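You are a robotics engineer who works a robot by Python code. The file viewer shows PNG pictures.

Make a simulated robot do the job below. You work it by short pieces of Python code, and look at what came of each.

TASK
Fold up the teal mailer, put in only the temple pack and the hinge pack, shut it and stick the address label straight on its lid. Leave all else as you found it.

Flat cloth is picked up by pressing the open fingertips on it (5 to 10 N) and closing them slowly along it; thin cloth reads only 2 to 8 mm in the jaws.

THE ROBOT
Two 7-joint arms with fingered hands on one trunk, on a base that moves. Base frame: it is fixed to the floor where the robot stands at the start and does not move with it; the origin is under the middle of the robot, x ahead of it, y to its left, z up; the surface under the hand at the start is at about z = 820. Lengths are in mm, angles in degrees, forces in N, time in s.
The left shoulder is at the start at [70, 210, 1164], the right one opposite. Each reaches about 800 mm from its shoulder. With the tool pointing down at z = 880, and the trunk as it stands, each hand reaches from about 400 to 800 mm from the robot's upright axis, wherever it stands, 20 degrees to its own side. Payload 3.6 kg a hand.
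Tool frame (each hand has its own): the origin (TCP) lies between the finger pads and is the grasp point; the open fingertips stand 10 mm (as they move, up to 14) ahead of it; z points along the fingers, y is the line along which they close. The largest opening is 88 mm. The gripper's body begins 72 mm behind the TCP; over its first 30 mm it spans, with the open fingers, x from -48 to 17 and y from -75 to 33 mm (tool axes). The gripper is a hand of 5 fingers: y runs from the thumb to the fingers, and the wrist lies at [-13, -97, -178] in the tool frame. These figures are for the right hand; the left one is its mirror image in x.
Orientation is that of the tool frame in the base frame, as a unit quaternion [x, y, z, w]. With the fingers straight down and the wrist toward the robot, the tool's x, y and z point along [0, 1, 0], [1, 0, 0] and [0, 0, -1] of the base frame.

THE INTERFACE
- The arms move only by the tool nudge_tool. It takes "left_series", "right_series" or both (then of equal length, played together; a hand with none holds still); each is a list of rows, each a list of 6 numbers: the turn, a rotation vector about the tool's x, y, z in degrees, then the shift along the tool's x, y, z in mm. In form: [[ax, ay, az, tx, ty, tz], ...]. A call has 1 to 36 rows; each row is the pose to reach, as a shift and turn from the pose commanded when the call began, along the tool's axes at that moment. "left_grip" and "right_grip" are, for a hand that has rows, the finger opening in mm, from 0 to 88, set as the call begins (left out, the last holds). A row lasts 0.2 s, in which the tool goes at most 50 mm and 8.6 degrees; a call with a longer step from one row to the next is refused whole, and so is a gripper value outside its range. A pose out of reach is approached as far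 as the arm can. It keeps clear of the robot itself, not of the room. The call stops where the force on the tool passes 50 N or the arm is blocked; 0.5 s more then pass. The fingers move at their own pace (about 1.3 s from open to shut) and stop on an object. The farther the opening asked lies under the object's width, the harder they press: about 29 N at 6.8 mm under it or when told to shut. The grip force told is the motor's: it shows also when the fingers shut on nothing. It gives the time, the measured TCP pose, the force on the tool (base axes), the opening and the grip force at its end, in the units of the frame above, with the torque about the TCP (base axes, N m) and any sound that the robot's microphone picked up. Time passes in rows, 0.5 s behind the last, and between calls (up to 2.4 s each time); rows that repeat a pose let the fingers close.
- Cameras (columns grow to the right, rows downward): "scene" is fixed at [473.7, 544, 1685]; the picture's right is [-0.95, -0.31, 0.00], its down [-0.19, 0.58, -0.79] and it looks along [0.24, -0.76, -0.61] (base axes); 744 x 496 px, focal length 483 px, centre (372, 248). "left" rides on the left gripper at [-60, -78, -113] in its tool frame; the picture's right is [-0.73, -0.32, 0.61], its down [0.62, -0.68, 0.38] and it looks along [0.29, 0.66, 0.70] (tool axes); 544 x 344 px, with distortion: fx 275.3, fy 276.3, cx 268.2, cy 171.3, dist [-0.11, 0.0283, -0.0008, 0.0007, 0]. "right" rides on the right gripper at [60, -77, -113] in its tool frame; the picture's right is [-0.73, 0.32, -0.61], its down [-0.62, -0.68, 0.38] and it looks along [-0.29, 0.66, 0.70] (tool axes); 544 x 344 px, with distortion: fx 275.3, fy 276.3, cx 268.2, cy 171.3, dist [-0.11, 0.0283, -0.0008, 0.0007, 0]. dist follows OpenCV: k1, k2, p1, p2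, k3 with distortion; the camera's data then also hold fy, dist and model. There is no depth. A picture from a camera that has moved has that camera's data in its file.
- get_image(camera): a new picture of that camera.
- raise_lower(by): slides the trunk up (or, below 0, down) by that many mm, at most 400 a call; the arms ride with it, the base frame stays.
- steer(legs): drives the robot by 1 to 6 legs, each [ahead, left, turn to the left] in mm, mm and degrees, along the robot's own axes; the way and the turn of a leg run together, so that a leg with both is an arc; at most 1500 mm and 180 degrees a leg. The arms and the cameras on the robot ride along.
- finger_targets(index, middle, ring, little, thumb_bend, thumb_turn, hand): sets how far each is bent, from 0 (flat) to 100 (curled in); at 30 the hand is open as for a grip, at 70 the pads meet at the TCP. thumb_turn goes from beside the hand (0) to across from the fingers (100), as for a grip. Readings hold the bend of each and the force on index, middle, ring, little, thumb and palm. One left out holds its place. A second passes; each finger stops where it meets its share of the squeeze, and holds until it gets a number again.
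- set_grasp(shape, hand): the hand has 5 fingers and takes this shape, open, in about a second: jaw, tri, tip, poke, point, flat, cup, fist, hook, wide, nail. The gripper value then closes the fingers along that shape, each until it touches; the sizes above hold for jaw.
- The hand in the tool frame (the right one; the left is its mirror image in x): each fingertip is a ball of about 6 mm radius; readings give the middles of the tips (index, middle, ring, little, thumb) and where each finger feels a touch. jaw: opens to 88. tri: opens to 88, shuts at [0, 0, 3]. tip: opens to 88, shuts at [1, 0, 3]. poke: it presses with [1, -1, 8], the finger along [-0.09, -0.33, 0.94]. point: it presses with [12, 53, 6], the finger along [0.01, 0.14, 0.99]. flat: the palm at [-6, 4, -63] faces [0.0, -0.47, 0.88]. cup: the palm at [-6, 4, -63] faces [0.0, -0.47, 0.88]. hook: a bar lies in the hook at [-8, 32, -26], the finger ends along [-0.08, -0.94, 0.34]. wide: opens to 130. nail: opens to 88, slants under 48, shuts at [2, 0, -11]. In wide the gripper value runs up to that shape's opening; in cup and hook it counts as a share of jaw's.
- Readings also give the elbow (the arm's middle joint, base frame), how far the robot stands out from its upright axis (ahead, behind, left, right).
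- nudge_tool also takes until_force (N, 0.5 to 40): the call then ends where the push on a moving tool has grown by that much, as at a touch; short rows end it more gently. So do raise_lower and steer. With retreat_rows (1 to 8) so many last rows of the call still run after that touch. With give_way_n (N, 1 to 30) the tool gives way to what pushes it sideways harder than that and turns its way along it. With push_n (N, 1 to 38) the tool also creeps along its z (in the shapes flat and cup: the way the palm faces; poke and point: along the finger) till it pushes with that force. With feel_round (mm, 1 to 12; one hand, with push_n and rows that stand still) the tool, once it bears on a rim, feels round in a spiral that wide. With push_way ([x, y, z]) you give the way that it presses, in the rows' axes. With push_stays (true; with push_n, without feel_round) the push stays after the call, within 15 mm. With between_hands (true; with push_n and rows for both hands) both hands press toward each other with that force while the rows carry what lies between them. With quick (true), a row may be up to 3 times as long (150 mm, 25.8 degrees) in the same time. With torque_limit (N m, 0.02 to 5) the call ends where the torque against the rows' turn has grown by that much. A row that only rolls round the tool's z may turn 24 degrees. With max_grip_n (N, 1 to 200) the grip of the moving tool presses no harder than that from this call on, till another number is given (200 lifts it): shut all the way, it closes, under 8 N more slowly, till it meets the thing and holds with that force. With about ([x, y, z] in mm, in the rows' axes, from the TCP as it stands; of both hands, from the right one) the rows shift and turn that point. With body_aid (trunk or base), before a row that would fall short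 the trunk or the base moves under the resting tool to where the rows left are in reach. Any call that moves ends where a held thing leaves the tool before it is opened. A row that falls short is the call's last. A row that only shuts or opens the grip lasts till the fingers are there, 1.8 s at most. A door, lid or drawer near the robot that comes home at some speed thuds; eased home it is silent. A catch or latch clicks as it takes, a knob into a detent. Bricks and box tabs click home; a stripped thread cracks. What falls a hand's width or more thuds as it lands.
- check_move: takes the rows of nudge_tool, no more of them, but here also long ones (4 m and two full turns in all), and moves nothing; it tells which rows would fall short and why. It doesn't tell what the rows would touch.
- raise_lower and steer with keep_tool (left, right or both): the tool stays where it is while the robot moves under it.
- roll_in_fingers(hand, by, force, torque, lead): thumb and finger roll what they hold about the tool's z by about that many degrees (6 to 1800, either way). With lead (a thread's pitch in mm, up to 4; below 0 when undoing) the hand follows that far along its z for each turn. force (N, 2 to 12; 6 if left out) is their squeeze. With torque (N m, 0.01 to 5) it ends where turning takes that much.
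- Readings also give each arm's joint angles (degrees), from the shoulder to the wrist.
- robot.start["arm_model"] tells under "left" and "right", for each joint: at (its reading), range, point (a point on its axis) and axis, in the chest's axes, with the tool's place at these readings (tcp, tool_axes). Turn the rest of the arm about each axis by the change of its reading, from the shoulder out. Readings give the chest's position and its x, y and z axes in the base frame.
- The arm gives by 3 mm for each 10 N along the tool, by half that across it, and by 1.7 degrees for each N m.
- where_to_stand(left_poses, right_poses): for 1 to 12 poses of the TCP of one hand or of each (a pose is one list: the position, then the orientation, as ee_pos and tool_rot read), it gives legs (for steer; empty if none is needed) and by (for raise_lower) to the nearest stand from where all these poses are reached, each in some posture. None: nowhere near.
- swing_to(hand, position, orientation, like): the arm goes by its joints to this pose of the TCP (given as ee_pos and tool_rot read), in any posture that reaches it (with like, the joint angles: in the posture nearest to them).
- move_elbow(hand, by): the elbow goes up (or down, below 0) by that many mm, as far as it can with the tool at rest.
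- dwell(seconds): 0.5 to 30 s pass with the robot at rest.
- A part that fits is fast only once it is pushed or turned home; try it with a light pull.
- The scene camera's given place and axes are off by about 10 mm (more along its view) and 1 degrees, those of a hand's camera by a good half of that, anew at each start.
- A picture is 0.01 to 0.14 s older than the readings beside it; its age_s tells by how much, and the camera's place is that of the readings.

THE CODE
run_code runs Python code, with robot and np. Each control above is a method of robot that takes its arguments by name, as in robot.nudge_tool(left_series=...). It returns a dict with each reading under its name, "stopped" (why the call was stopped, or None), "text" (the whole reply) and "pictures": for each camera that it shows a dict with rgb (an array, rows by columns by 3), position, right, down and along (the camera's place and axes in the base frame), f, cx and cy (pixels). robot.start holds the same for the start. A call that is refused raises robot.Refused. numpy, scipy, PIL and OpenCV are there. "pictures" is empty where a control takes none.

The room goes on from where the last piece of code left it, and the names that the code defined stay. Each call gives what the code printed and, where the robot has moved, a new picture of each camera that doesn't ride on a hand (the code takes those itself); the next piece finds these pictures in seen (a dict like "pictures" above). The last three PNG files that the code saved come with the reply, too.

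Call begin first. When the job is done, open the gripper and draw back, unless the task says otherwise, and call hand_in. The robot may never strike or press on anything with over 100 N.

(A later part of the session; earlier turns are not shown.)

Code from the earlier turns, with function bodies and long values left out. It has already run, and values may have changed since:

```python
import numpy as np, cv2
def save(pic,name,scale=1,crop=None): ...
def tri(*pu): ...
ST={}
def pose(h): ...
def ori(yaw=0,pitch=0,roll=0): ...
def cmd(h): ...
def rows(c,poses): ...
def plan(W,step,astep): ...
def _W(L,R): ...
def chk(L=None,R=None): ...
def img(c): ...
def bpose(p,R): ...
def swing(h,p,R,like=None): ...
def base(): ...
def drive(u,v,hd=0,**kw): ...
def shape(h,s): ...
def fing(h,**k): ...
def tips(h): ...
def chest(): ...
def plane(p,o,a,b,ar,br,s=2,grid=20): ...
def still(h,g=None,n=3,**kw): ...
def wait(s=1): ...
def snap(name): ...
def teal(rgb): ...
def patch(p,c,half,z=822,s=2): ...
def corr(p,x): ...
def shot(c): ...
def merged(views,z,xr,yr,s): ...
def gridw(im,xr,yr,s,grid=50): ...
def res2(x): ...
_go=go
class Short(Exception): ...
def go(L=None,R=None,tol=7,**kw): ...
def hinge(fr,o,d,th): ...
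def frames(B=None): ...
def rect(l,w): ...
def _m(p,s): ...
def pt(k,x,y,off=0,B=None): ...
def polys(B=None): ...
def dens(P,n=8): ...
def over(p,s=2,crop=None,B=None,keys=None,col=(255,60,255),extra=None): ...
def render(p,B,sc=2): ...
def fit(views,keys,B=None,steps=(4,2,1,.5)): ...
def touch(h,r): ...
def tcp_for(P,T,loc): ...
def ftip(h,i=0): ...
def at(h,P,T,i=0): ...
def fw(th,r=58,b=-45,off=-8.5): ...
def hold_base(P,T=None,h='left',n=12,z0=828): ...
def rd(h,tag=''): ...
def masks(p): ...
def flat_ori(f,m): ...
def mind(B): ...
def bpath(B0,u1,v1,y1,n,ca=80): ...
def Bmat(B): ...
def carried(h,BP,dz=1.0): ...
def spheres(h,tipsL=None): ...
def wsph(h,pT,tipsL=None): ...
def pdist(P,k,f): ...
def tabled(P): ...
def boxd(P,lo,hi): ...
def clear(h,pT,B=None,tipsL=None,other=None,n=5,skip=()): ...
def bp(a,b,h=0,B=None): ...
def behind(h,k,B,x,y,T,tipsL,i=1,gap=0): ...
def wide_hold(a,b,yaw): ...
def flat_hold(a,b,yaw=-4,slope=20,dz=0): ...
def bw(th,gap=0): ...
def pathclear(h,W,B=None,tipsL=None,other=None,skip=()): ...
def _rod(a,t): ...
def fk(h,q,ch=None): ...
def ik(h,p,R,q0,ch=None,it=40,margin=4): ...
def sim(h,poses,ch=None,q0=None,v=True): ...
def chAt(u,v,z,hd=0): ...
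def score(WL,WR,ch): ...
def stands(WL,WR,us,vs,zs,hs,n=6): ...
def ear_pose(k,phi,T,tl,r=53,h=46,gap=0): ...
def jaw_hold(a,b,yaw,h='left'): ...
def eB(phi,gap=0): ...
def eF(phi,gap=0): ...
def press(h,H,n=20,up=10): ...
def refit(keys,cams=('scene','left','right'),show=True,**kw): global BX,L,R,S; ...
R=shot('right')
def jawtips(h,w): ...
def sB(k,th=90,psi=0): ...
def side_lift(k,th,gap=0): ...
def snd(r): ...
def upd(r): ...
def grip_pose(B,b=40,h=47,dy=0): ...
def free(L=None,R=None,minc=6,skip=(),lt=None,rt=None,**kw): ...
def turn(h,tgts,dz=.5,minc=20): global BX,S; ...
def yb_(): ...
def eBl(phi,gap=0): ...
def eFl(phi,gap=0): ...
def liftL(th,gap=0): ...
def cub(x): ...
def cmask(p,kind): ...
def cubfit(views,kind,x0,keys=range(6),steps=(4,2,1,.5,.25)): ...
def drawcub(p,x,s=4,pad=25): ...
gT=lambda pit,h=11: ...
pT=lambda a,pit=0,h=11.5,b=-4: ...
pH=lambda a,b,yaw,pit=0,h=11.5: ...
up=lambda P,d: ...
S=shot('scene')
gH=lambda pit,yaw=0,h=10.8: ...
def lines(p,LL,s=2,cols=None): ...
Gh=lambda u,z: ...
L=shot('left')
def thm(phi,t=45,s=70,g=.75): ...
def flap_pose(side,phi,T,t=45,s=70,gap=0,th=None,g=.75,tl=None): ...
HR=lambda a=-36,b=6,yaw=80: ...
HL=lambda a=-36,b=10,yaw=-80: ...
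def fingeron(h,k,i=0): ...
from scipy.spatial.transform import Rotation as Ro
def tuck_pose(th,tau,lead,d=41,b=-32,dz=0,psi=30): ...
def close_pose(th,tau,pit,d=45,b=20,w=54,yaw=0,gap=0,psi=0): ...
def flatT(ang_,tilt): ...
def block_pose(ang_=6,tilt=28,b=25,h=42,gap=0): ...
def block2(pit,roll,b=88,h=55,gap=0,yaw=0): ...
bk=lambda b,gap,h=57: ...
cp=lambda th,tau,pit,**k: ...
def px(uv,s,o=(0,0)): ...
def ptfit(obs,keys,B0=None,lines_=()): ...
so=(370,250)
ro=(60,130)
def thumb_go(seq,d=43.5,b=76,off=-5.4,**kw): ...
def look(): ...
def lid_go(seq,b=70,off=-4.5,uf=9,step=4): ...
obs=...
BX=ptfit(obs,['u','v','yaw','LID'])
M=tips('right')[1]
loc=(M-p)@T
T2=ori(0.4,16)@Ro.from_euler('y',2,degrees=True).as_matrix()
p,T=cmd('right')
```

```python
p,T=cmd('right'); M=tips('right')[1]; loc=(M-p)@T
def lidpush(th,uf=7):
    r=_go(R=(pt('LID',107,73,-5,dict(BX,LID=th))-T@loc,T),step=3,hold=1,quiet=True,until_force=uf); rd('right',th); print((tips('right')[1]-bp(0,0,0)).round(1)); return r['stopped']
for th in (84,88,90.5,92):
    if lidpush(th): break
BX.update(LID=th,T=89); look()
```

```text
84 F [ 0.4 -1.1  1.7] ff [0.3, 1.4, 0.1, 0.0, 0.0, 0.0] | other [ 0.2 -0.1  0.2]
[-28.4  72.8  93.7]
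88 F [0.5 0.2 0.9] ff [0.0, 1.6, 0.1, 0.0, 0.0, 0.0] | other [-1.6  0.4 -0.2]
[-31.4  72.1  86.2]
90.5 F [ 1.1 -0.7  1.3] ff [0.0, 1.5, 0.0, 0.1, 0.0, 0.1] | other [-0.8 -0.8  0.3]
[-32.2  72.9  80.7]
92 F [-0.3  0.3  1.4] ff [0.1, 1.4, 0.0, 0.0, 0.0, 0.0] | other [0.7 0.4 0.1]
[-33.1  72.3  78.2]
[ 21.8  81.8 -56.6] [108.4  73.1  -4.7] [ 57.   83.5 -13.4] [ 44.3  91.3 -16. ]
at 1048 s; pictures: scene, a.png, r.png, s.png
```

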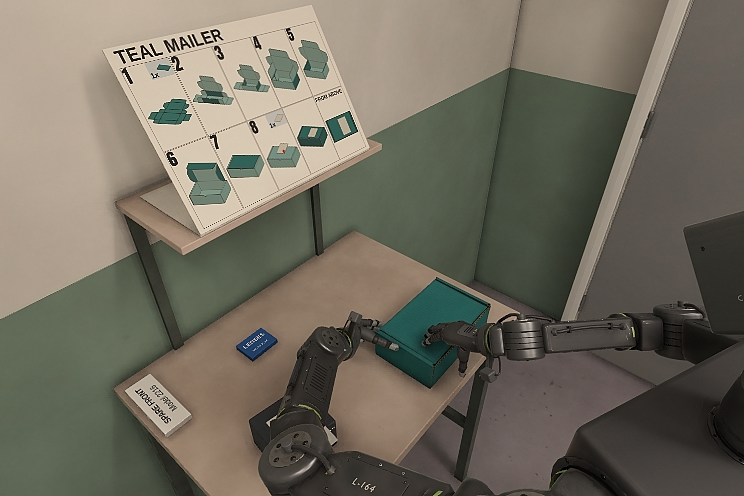

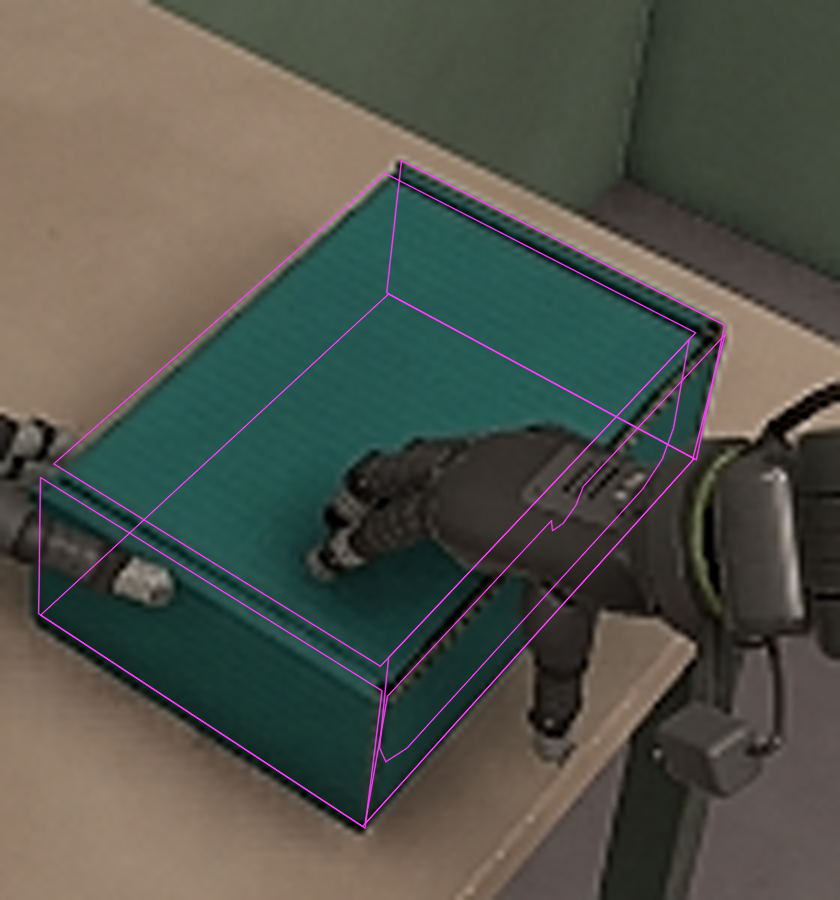

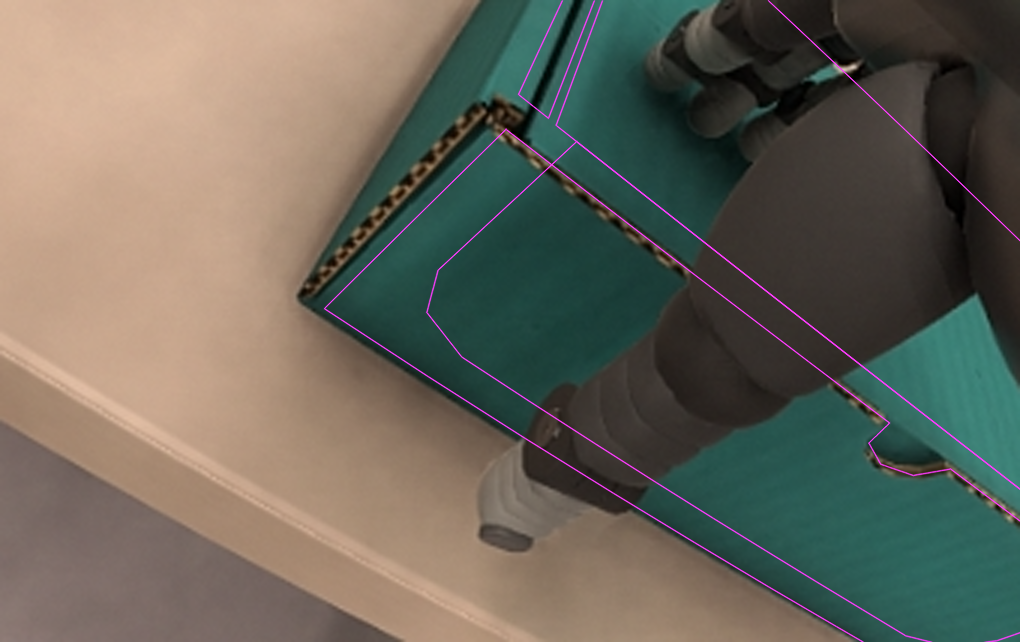

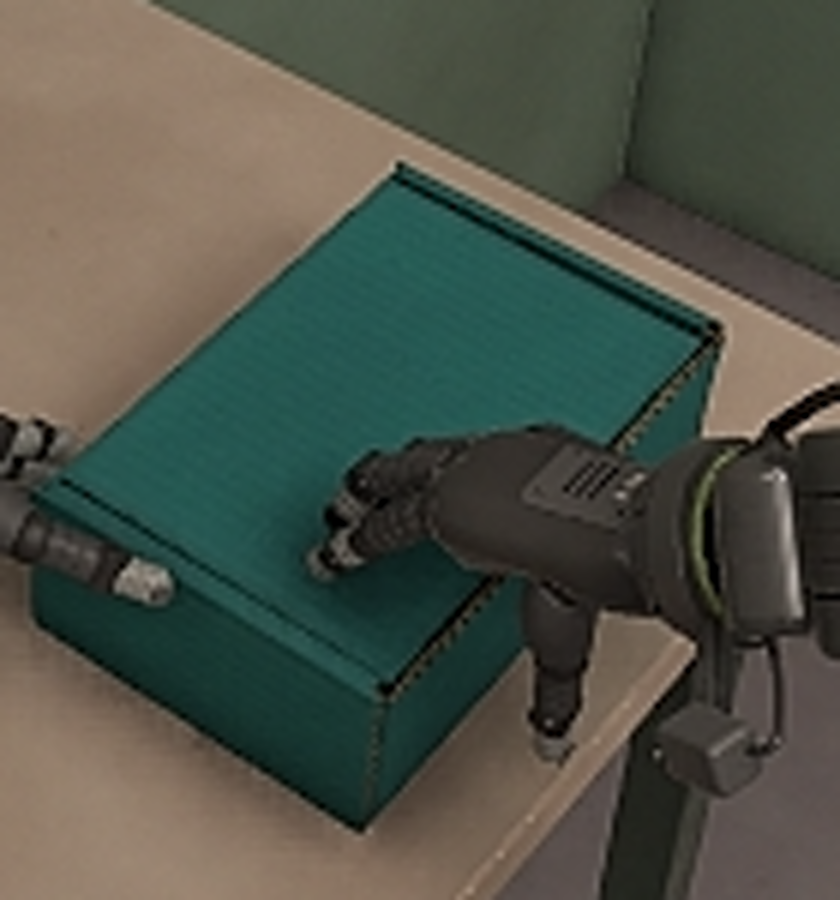

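```python
st=lidpush(97,uf=3); print(st)
wait(5); rd('right'); print((tips('right')[1]-bp(0,0,0)).round(1))
S=shot('scene'); save(S,'b.png',6,crop=(370,250,510,400))
p,T=pose('right')
for dz in (2,4,7):
    go(R=(p+[0,0,dz],T),step=3,hold=1,quiet=True); rd('right',dz)
go(R=(p+[-5,0,45],T),step=15,hold=1,quiet=True)
wait(3)
S=shot('scene'); R=shot('right'); save(S,'s.png',6,crop=(370,250,510,400)); save(R,'r.png',2)
```

```text
STOP: stopped in row 4 (right hand): the force on the tool changed by as much as was asked; the commanded pose now lies on the row's line, as far along as the tool got
L p[669.9, 118.7, 888.2] o[0.5, -32.1, -58.2] F[-0.2, 0.2, 0.3] w81.9 ff[0.0, 0.1, 0.1, 0.1, 0.0, 0.1] j[58, 31, -76, 62, 122, -33, 19]
R p[542.1, 86.7, 888.4] o[1.2, 16.7, 1.7] F[-1.2, -0.7, 1.3] w85.1 ff[0.0, 1.7, 0.0, 0.0, 0.0, 0.1] j[48, 34, -75, 111, 10, -58, 62]
  | stopped in row 4 (right hand): the force on the tool changed by as much as was asked; the commanded pose now lies on the row's line, as far along as the tool got
97 F [-1.2 -0.7  1.3] ff [0.0, 1.7, 0.0, 0.0, 0.0, 0.1] | other [-0.2  0.2  0.3]
[-30.5  71.3  76.8]
stopped in row 4 (right hand): the force on the tool changed by as much as was asked; the commanded pose now lies on the row's line, as far along as the tool got
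 F [ 0.8 -0.4  1.5] ff [0.0, 2.0, 0.1, 0.0, 0.1, 0.0] | other [-0.1  0.7 -0.6]
[-31.5  71.7  77.2]
2 F [-0.6 -0.7  1.3] ff [0.0, 1.3, 0.1, 0.2, 0.0, 0.1] | other [0.7 0.7 0.9]
4 F [-0.5 -0.   1.1] ff [0.0, 0.0, 0.1, 0.1, 0.1, 0.1] | other [ 0.6 -0.4  0.1]
7 F [ 0.  -0.5 -0.3] ff [0.0, 0.0, 0.0, 0.0, 0.0, 0.0] | other [ 0.1 -0.2  0.3]
at 1066 s; pictures: scene, b.png, s.png, r.png
```

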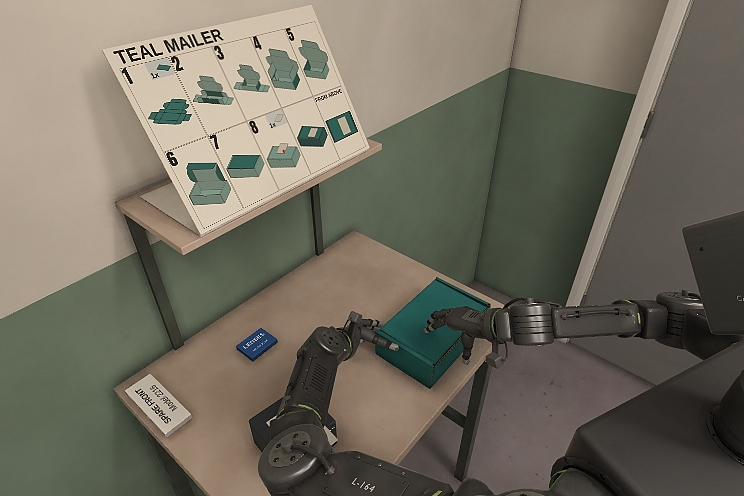

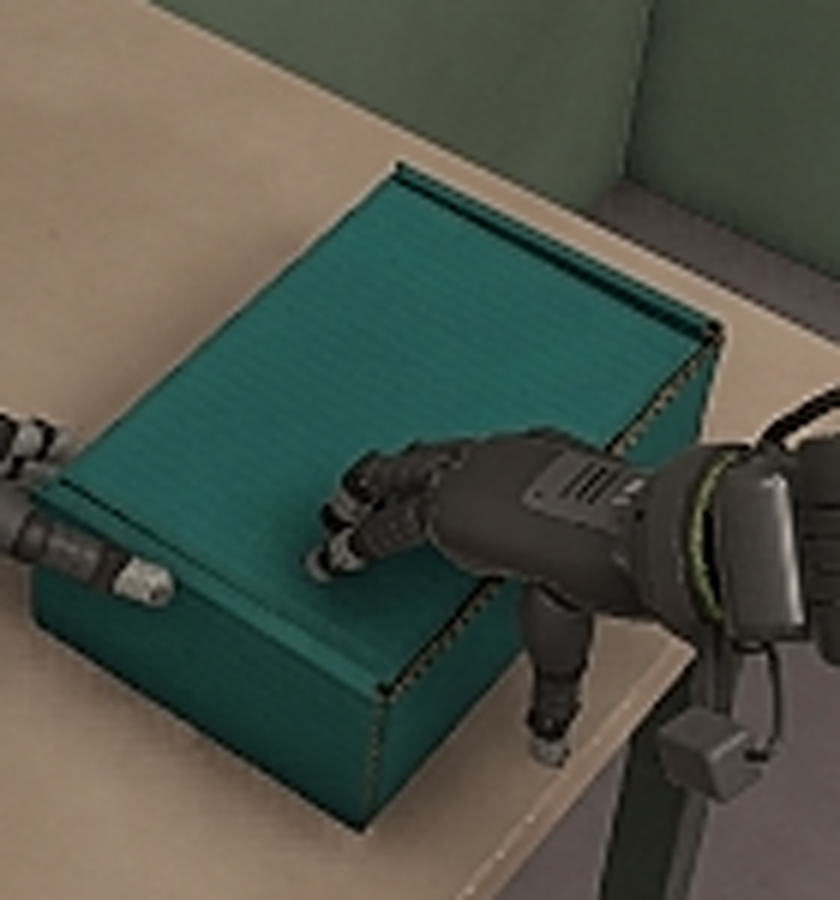

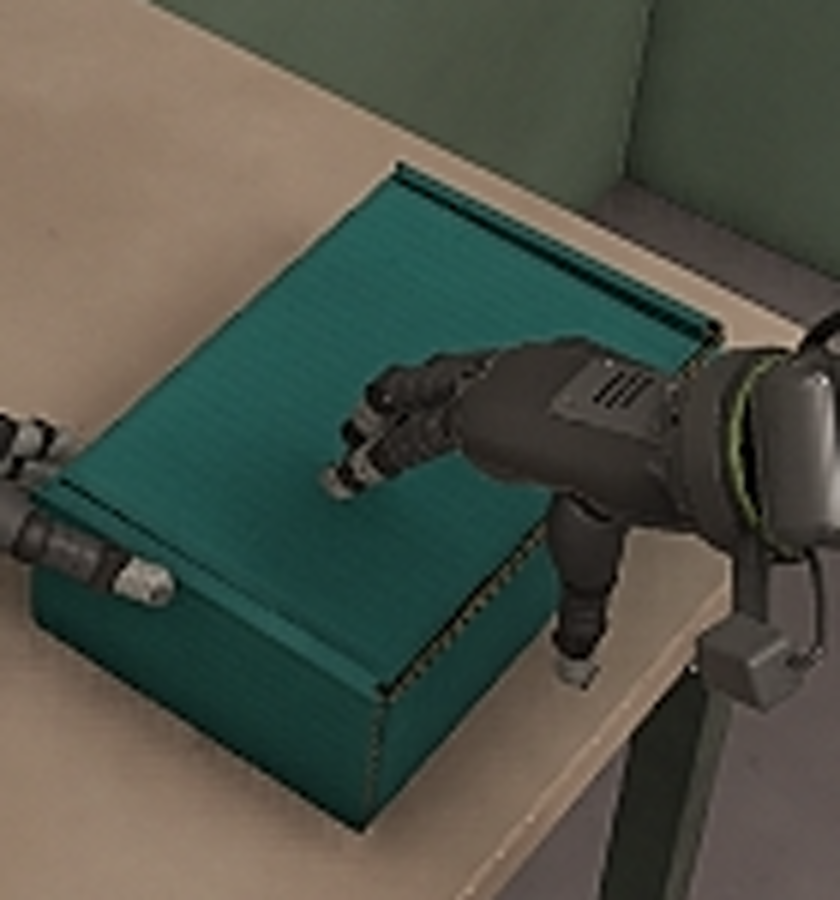

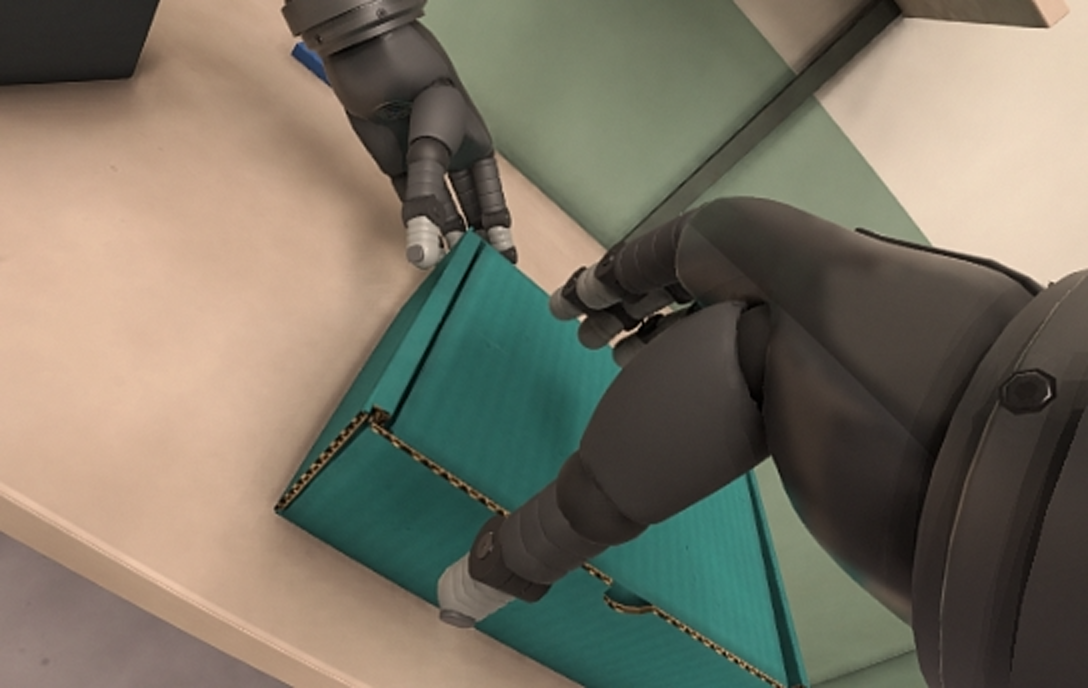

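```python
BX.update(LID=92.5,T=89,FL=100,FR=92,v=8.5)
p,T=pose('left')
free(L=[(p+[5,50,5],T),(p+[0,85,40],T),(np.array([590,240,985.]),ori(-25,-5,-30))],step=22,hold=1,minc=4)
p,T=pose('right')
free(R=[(p+[-5,0,40],T),(np.array([530,-20,1010.]),ori(0,10,5))],step=25,hold=1)
W=[(np.array([560,330,985.]),ori(-10,10,-10)),(np.array([560,470,975.]),ori(-15,5,0))]
sim('left',W)
free(L=W,lg=88,step=25,hold=2)
refit(['u','v','yaw'],show=False); V1=L; V1r=R; V1s=S
save(L,'l.png',2); save(over(R),'r.png')
```

```text
free (6, 'left', 'iT', 'B', [671.0, 127.0, 889.0])
free (50, 'right', 'mT', 'LID', [537.0, 88.0, 943.0])
[560. 330. 985.] [ 103.   68. -121.  140.   29.  -68.  105.] 10.1 elb [ 445.  668. 1223.] wr [ 453.  388. 1138.]
[560. 470. 975.] [ 109.  101. -123.  140.   42.  -58.   60.] 5.7 elb [ 305.  757. 1181.] wr [ 461.  513. 1143.]
free (74, 'left', 'iT', 'disp', [560.0, 470.0, 975.0])
fit {'u': 621.4, 'v': 10.5, 'yaw': 1.6} 4009
at 1079 s; pictures: scene, l.png, r.png
```

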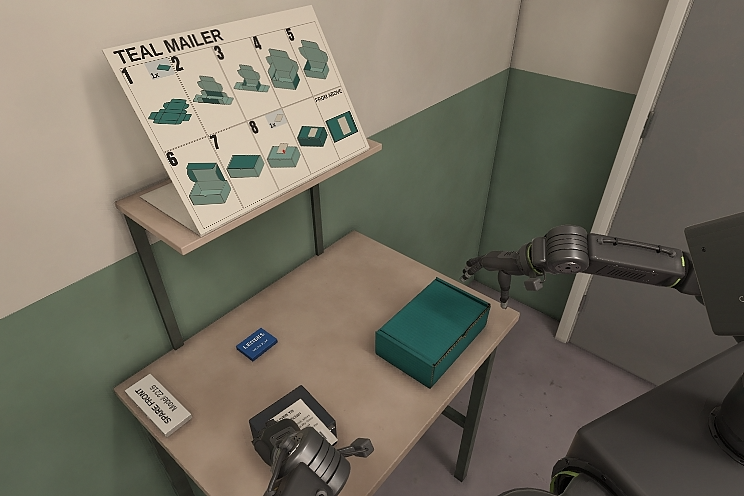

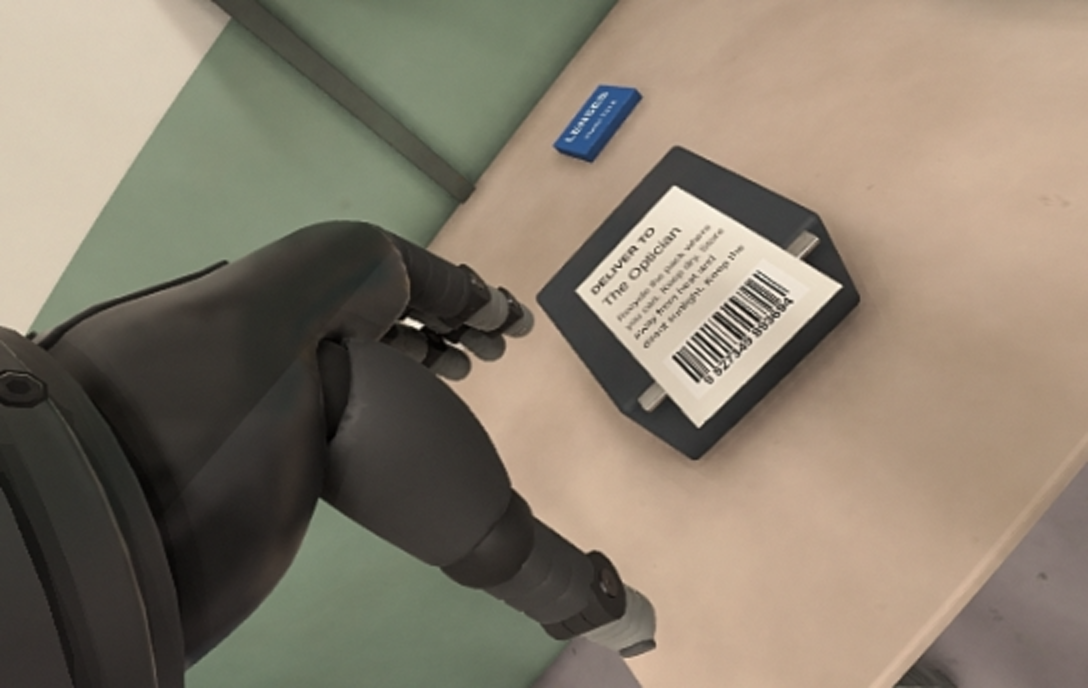

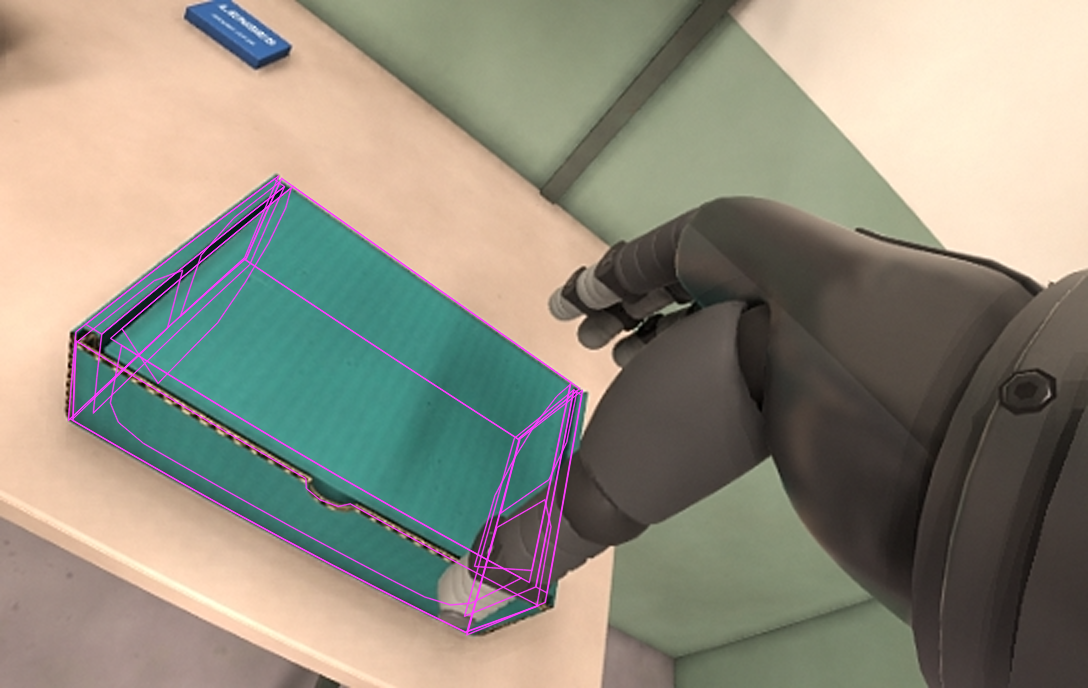

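```python
drive(-30,260,0)
W=[(np.array([470,460,930.]),ori(-10,40,0))]
sim('left',W)
WR=[(np.array([520,60,1150.]),ori(0,45,0)),(np.array([640,-10,1260.]),ori(10,62,0))]
sim('right',WR)
```

```text
L p[363.0, 602.3, 973.8] o[6.7, 4.9, -0.2] F[-0.3, -0.0, -0.1] w81.9 ff[0.1, 0.0, 0.0, 0.0, 0.0, 0.0] j[75, 99, -93, 141, 38, -54, 67]
R p[514.5, 137.1, 1011.2] o[21.6, 10.1, 4.7] F[0.3, 0.1, -0.1] w85.4 ff[0.0, 0.0, 0.0, 0.0, 0.1, 0.0] j[63, 50, -65, 115, 48, -61, 45]
base (array([-31.6, 263.2]), -0.5)
[470. 460. 930.] [  62.   67. -104.  126.  -34.  -57.  109.] 0.1 elb [ 170.  740. 1134.] wr [ 286.  505. 1004.]
[ 520.   60. 1150.] [ 62.  60. -58. 134.   8. -72.  72.] 0.0 elb [ 196. -206. 1140.] wr [ 326.   47. 1207.]
[ 640.  -10. 1260.] [ 69.  59. -54. 102.  11. -29.  65.] 0.0 elb [ 207. -204. 1164.] wr [ 443.  -58. 1258.]
at 1083 s; pictures: scene
```

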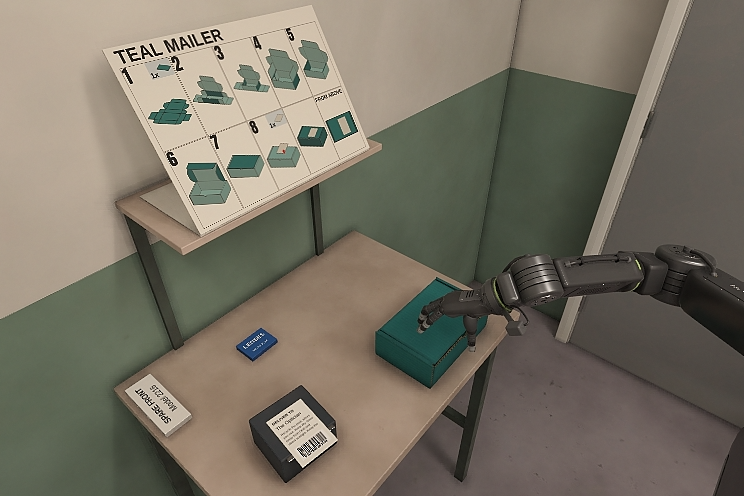

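```python
V2s=shot('scene')
WR=[(np.array([560,40,1150.]),ori(5,25,0)),(np.array([715,-40,1290.]),ori(0,28,0))]
sim('right',WR)
free(R=WR,step=35,hold=2,minc=20)
R=shot('right'); BV=R; save(R,'r.png',3,crop=(0,60,330,344))
free(L=[(np.array([470,470,930.]),ori(-10,25,0))],step=30,hold=2)
V2=shot('left'); save(V2,'l.png',2)
```

```text
[ 560.   40. 1150.] [ 76.  58. -61. 116.  43. -67.  53.] 0.0 elb [ 218. -198. 1179.] wr [ 399.   13. 1270.]
[ 715.  -40. 1290.] [ 97.  36. -61.  57.  56. -59.  19.] 0.0 elb [ 297. -109. 1258.] wr [ 546.  -53. 1401.]
free (78, 'right', 'mT', 'shelf', [715.0, -40.0, 1290.0])
free (81, 'left', 'mT', 'disp', [470.0, 470.0, 930.0])
at 1093 s; pictures: scene, r.png, l.png
```

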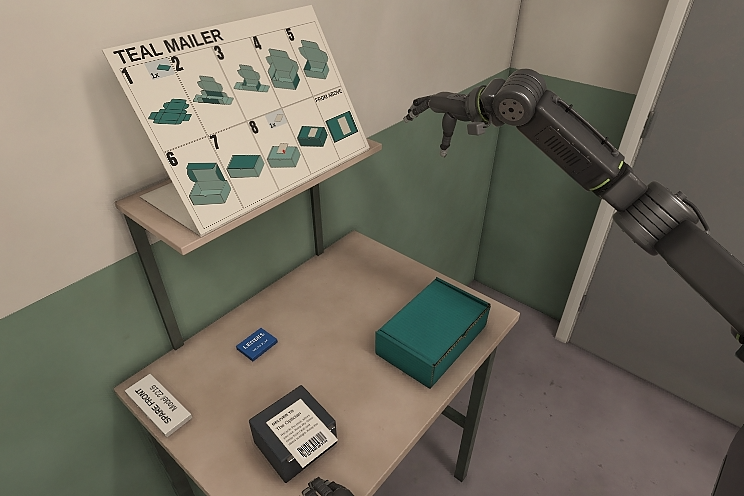

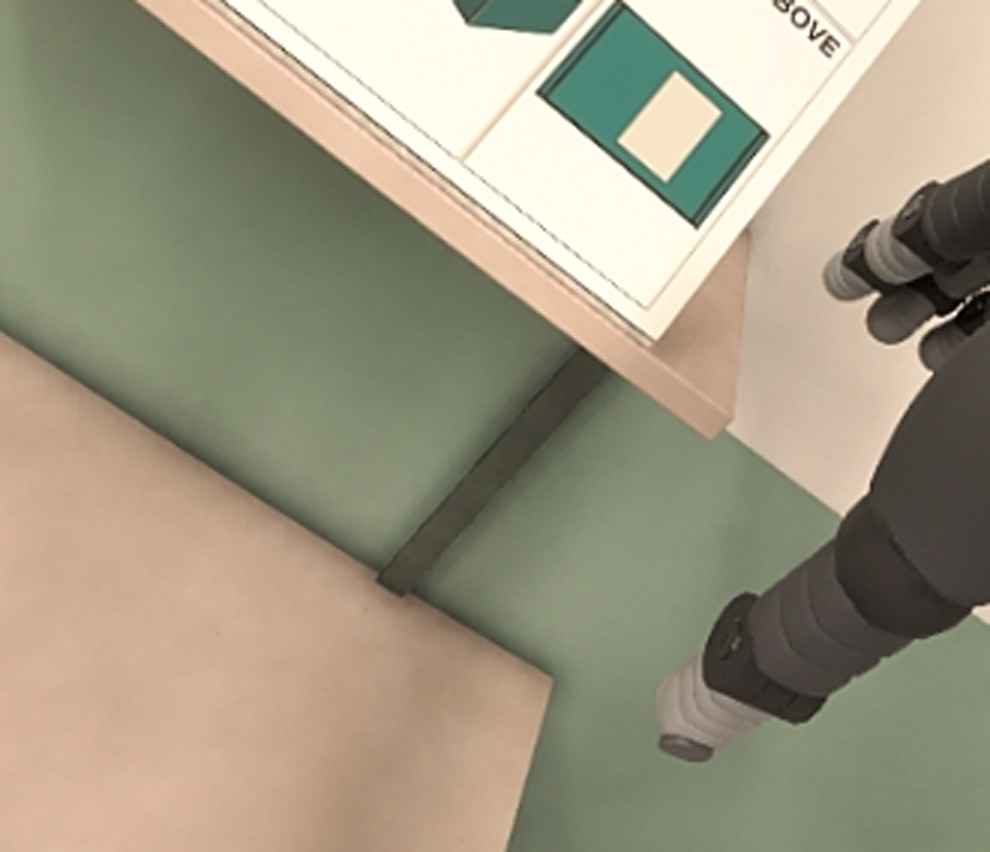

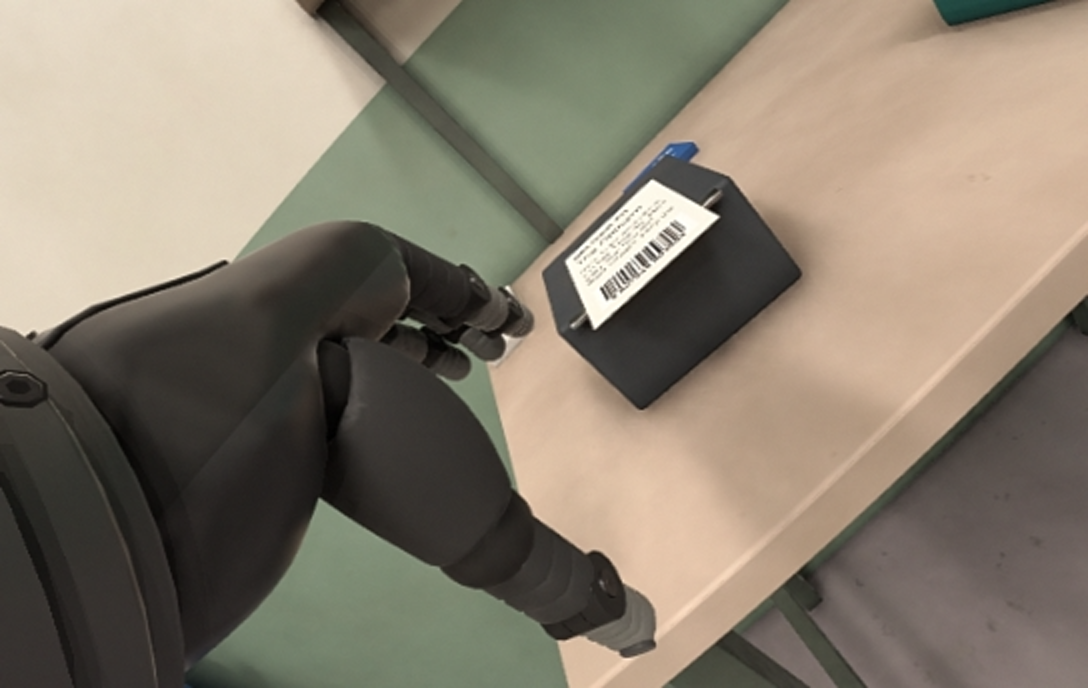

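```python
free(R=(np.array([735,0,1335.]),ori(5,45,0)),step=30,hold=2,minc=20)
BV2=shot('right'); save(BV2,'r.png',3,crop=(0,0,330,230))
def undist(p,uv):
    K=np.array([[275.3,0,268.2],[0,276.3,171.3],[0,0,1]]); return cv2.undistortPoints(np.array(uv,np.float64).reshape(-1,1,2),K,np.array([-0.11,0.0283,-0.0008,0.0007,0])).reshape(-1,2)
box=[px(q,3,(0,60)) for q in ((537,93),(697,228),(770,135),(619,-1))]; lab=[px(q,3,(0,60)) for q in ((617,143),(667,182),(722,114),(675,70))]
Hm=cv2.getPerspectiveTransform(np.float32(undist(BV,box)),np.float32([(-120,-77),(120,-77),(120,77),(-120,77)]))
print(cv2.perspectiveTransform(undist(BV,lab)[None],Hm)[0].round(1))
def labcorners(p,guess,thr=None):
    g=cv2.cvtColor(p['rgb'],cv2.COLOR_RGB2GRAY).astype(np.float32); G=np.array(guess,float); c=G.mean(0)
    for it in range(2):
        Ls=[]
        for i in range(4):
            a,b=G[i],G[(i+1)%4]; t=(b-a)/np.linalg.norm(b-a); n=np.array([t[1],-t[0]]); n*=np.sign(n@(a-c)); P=[];Wt=[]
            for s in np.linspace(.08,.92,40):
                q=a+(b-a)*s; d=np.arange(-2.5,2.6,.25); Q=(q+d[:,None]*n).astype(np.float32); v=cv2.remap(g,Q[:,:1],Q[:,1:],cv2.INTER_CUBIC)[:,0]; gr=-np.gradient(v); k=np.argmax(gr); lo,hi=max(k-4,0),min(k+5,len(d)); w=np.maximum(gr[lo:hi],0)**2
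                P.append(q+n*(d[lo:hi]@w/max(w.sum(),1e-6))); Wt.append(gr[k])
            P=np.array(P)[np.array(Wt)>=.5*np.median(Wt)]; l=cv2.fitLine(np.float32(P),cv2.DIST_HUBER,.3,.01,.01)[:,0]; Ls.append(l)
        for i in range(4):
            l1,l2=Ls[i-1],Ls[i]; s=np.linalg.solve(np.c_[l1[:2],-l2[:2]],l2[2:]-l1[2:]); G[i]=l1[2:]+s[0]*l1[:2]
    return G
C1=labcorners(V1,[px(q,2) for q in ((699,427),(841,286),(674,186),(576,290))])
C2=labcorners(V2,[px(q,2) for q in ((594,330),(719,216),(653,180),(566,262))])
C3=labcorners(V2s,[(302,467),(336.5,439),(300,398.5),(266,423)])
LC=[]
for i in range(4):
    t=tri((V1,C1[i]),(V2,C2[i]),(V2s,C3[i])); print(t); LC.append(t[0] if isinstance(t,tuple) else t)
LC=np.array(LC)
save(V2s,'s.png',6,crop=(235,375,355,495))
```

```text
free (65, 'right', 'mT', 'shelf', [735.0, 0.0, 1335.0])
[[-15.6 -60.6]
 [ 57.9 -57.2]
 [ 58.1  55. ]
 [-18.   56.9]]
(array([578.8, 443.8, 895. ]), [0.6, 0.2, 0.5])
(array([570.2, 367.8, 895.2]), [0.6, 0.1, 0.6])
(array([684.3, 355.2, 895.6]), [0.8, 0.4, 0.5])
(array([693.2, 431.1, 895.3]), [0.6, 0.5, 0.4])
at 1097 s; pictures: scene, r.png, s.png
```

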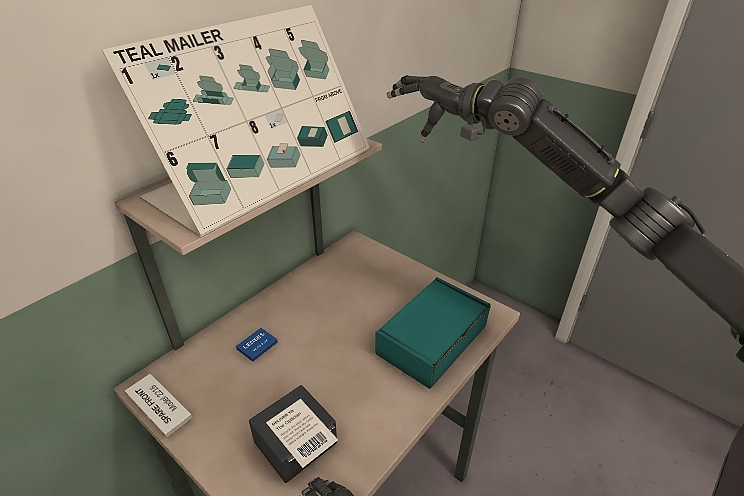

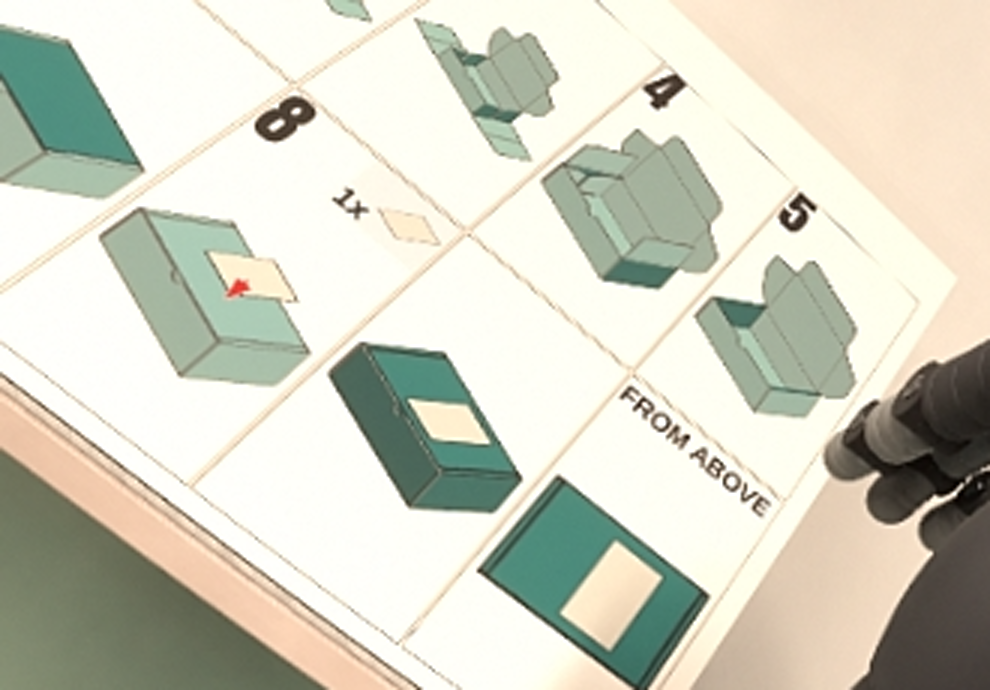

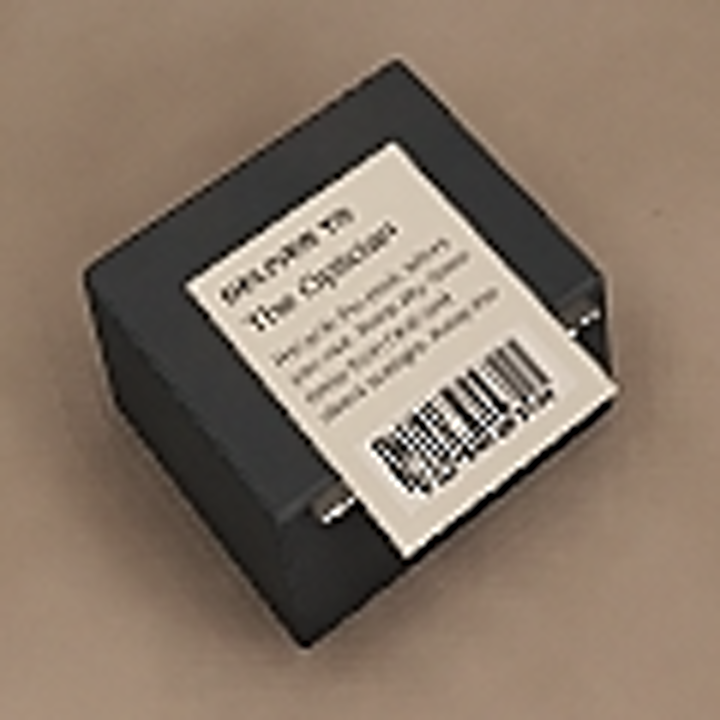

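```python
lc=LC.mean(0); ey_=(LC[0]-LC[1]+LC[3]-LC[2]); ey_[2]=0; ey_/=np.linalg.norm(ey_); ex_=np.array([ey_[1],-ey_[0],0]); LY=np.degrees(np.arctan2(ex_[1],ex_[0])); NE=(LC[0]+LC[1])/2; print(lc,LY,NE)
so2=(235,375)
def tl_(*a):
    P,e=tri(*a); d=P-NE; print(P.round(1),np.round([d@ex_,d@ey_,d[2]],1),e)
tl_((V2s,px((322,515),6,so2)),(V1,px((642,406),2)),(V2,px((571,326),2)))   # roller left end
tl_((V2s,px((597,316),6,so2)),(V1,px((815,240),2)),(V2,px((719,194),2)))   # roller right end
tl_((V2s,px((275,518),6,so2)),(V1,px((622,410),2)),(V2,px((558,331),2)))
tl_((V2s,px((603,275),6,so2)),(V1,px((819,215),2)),(V2,px((730,179),2)))
tl_((V2s,px((305,648),6,so2)),(V1,px((695,460),2)),(V2,px((641,409),2)))
tl_((V2s,px((397,60),6,so2)),(V1,px((677,146),2)),(V2,px((668,157),2)))
t0=jawtips('left',0)
sp,nm=spheres('left',t0)[:2]
print([(n,np.round(s,0).tolist()) for s,n in zip(sp,nm) if n in('t','tT','palm','cam') or 'wrist' in n])
save(V2,'l.png',6,crop=(260,65,410,215))
```

```text
[631.6 399.5 895.3] -6.537510850386735 [574.5 405.8 895.1]
[607.  452.  894.4] [27.  49.6 -0.7] [0.6, 0.5, 0.4]
[593.7 354.9 893.8] [ 24.9 -48.4  -1.3] [0.0, 0.1, 0.2]
[616.6 460.1 893. ] [35.6 58.7 -2.1] [0.5, 0.7, 0.5]
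[602.8 343.  891.4] [ 35.2 -59.2  -3.7] [0.6, 0.9, 0.4]
[614.8 460.2 822.4] [ 33.8  58.6 -72.7] [0.5, 0.6, 0.7]
[710.1 331.2 890.6] [143.1 -58.7  -4.5] [0.5, 1.0, 0.5]
[('t', [-6.0, -20.0, -72.0, 15.0]), ('t', [-5.0, -26.0, -60.0, 14.0]), ('t', [-4.0, -29.0, -48.0, 12.0]), ('t', [-4.0, -29.0, -37.0, 11.0]), ('t', [-3.0, -27.0, -27.0, 10.0]), ('t', [-2.0, -23.0, -17.0, 9.0]), ('t', [-1.0, -16.0, -7.0, 7.0]), ('tT', [-0.0, -6.0, 2.0, 6.0]), ('palm', [-2.0, -45.0, -98.0, 14.0]), ('palm', [13.0, -45.0, -98.0, 14.0]), ('palm', [30.0, -45.0, -98.0, 14.0]), ('palm', [-2.0, -30.0, -90.0, 14.0]), ('palm', [13.0, -30.0, -90.0, 14.0]), ('palm', [30.0, -30.0, -90.0, 14.0]), ('palm', [-2.0, -14.0, -81.0, 13.0]), ('palm', [13.0, -14.0, -81.0, 13.0]), ('palm', [30.0, -14.0, -81.0, 13.0]), ('palm', [-2.0, 2.0, -72.0, 12.0]), ('palm', [13.0, 2.0, -72.0, 12.0]), ('palm', [30.0, 2.0, -72.0, 12.0]), ('palm', [-2.0, 17.0, -64.0, 12.0]), ('palm', [13.0, 17.0, -64.0, 12.0]), ('palm', [30.0, 17.0, -64.0, 12.0]), ('wrist0', [13.0, -33.0, -127.0, 10.0]), ('wrist0', [-1.0, -36.0, -125.0, 10.0]), ('wrist0', [-11.0, -44.0, -119.0, 10.0]), ('wrist0', [-15.0, -55.0, -110.0, 10.0]), ('wrist0', [-11.0, -66.0, -102.0, 10.0]), ('wrist0', [-1.0, -74.0, -96.0, 10.0]), ('wrist0', [12.0, -77.0, -93.0, 10.0]), ('wrist0', [26.0, -75.0, -95.0, 10.0]), ('wrist0', [37.0, -67.0, -101.0, 10.0]), ('wrist0', [41.0, -56.0, -109.0, 10.0]), ('wrist0', [38.0, -45.0, -118.0, 10.0]), ('wrist0', [28.0, -36.0, -124.0, 10.0]), ('wrist0', [14.0, -33.0, -127.0, 10.0]), ('wrist22', [13.0, -44.0, -146.0, 10.0]), ('wrist22', [-2.0, -47.0, -143.0, 10.0]), ('wrist22', [-13.0, -56.0, -137.0, 10.0]), ('wrist22', [-17.0, -68.0, -128.0, 10.0]), ('wrist22', [-13.0, -80.0, -119.0, 10.0]), ('wrist22', [-2.0, -89.0, -112.0, 10.0]), ('wrist22',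 [12.0, -92.0, -110.0, 10.0]), ('wrist22', [27.0, -89.0, -112.0, 10.0]), ('wrist22', [39.0, -81.0, -118.0, 10.0]), ('wrist22', [43.0, -69.0, -127.0, 10.0]), ('wrist22', [40.0, -57.0, -136.0, 10.0]), ('wrist22', [29.0, -48.0, -143.0, 10.0]), ('wrist22', [14.0, -44.0, -146.0, 10.0]), ('wrist48', [13.0, -58.0, -168.0, 10.0]), ('wrist48', [-3.0, -62.0, -165.0, 10.0]), ('wrist48', [-15.0, -71.0, -158.0, 10.0]), ('wrist48', [-19.0, -84.0, -149.0, 10.0]), ('wrist48', [-15.0, -96.0, -139.0, 10.0]), ('wrist48', [-3.0, -106.0, -132.0, 10.0]), ('wrist48', [12.0, -109.0, -129.0, 10.0]), ('wrist48', [28.0, -106.0, -132.0, 10.0]), ('wrist48', [40.0, -97.0, -138.0, 10.0]), ('wrist48', [45.0, -85.0, -148.0, 10.0]), ('wrist48', [41.0, -72.0, -157.0, 10.0]), ('wrist48', [30.0, -62.0, -165.0, 10.0]), ('wrist48', [14.0, -58.0, -168.0, 10.0]), ('wrist80', [13.0, -73.0, -197.0, 10.0]), ('wrist80', [-6.0, -77.0, -194.0, 10.0]), ('wrist80', [-20.0, -88.0, -186.0, 10.0]), ('wrist80', [-25.0, -103.0, -174.0, 10.0]), ('wrist80', [-20.0, -118.0, -163.0, 10.0]), ('wrist80', [-7.0, -129.0, -154.0, 10.0]), ('wrist80', [12.0, -133.0, -151.0, 10.0]), ('wrist80', [31.0, -130.0, -154.0, 10.0]), ('wrist80', [45.0, -119.0, -162.0, 10.0]), ('wrist80', [51.0, -104.0, -173.0, 10.0]), ('wrist80', [47.0, -89.0, -185.0, 10.0]), ('wrist80', [33.0, -77.0, -193.0, 10.0]), ('wrist80', [15.0, -73.0, -197.0, 10.0]), ('cam', [-62.0, -82.0, -119.0, 18.0]), ('cam', [-40.0, -82.0, -128.0, 10.0])]
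at 1097 s; pictures: l.png
```

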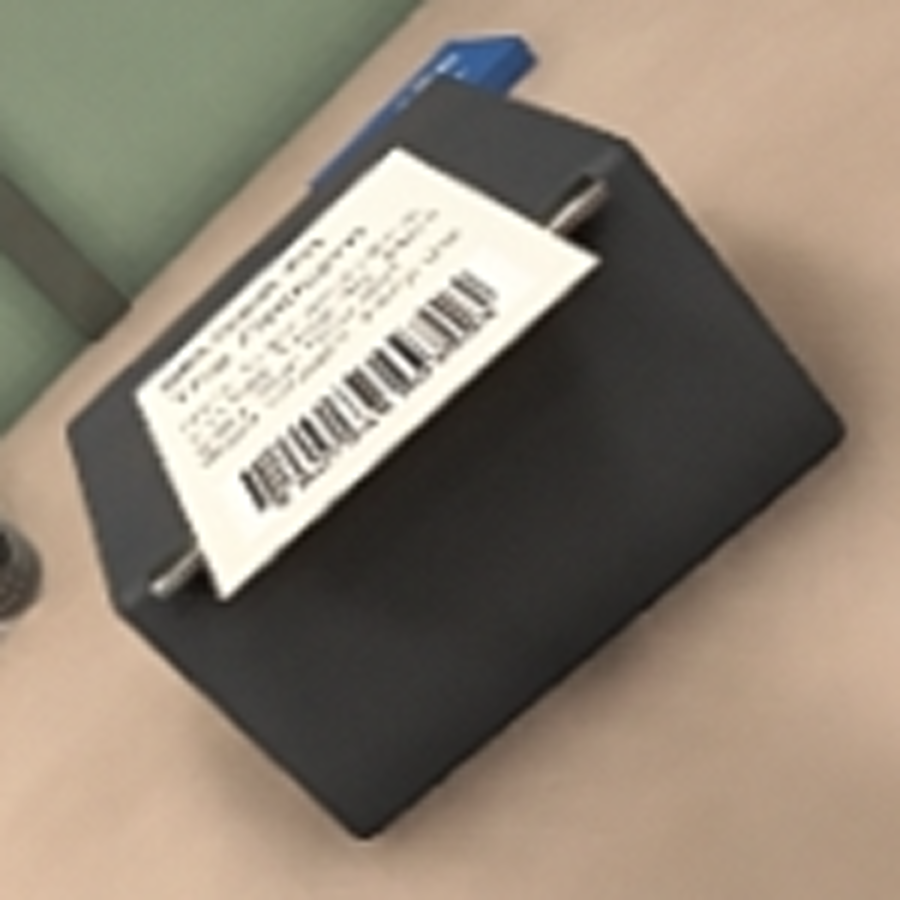

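```python
Ry=lambda a:Ro.from_euler('y',a,degrees=True).as_matrix()
def lab_grip(pit=78,back=0,dz=0,psi=0,d=12.5,side=-2):
    T=ori(LY,pit)@Ry(psi); return (NE+(d-back)*ex_+side*ey_+[0,0,dz]-2.5*T[:,2],T)
for pit in (70,75,80,85): print(pit,clear('left',lab_grip(pit),BX,jawtips('left',22),None,3,skip=('disp',)))
def lay(pit=71,h=33,psi=0): return (bp(-41,-22.5,72+h),ori(BX['yaw'],pit)@Ry(psi))
for psi in (0,-15,-30):
    print('psi',psi)
    stands([lab_grip(back=45,psi=psi),lab_grip(psi=psi),lab_grip(back=90,dz=15,psi=psi)],[],[-200,-140,-80],[100,180,260,340],[1000,1080,1160],[0,15],3)
    PR=(bp(42,-25,92),ori(60,15))
    stands([up(lay(psi=psi),40),lay(psi=psi),(lay(psi=psi)[0]+[-50,0,0],lay(psi=psi)[1])],[up(PR,50),PR],[-100,-50,0],[-240,-170,-100],[1040,1120],[0,15],3)
```

```text
70 [(31, 'wrist0', 'table'), (39, 'wrist22', 'table'), (43, 't', 'table')]
75 [(20, 'wrist0', 'table'), (29, 'wrist22', 'table'), (40, 't', 'table')]
80 [(10, 'wrist0', 'table'), (21, 'wrist22', 'table'), (32, 'cam', 'table')]
85 [(-1, 'wrist0', 'table'), (13, 'wrist22', 'table'), (24, 'cam', 'table')]
psi 0
[(35.3, -80, 180, 1000, 15), (32.9, -140, 260, 1000, 15), (30.3, -200, 260, 1000, 0)]
[(18.9, 0, -240, 1120, 15), (17.8, -50, -170, 1120, 15), (17.5, 0, -240, 1040, 15)]
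psi -15
[(38.3, -140, 100, 1000, 0), (35.0, -80, 340, 1000, 15), (34.1, -80, 100, 1000, 15)]
[(30.6, 0, -170, 1120, 15), (29.1, -50, -100, 1120, 15), (28.9, 0, -240, 1120, 15)]
psi -30
[(42.7, -80, 100, 1000, 0), (39.2, -80, 180, 1000, 0), (38.1, -80, 180, 1000, 15)]
[(32.8, -50, -100, 1040, 15), (31.5, 0, -100, 1040, 15), (31.3, 0, -170, 1040, 15)]
at 1097 s; pictures: none, as the robot has not moved
```

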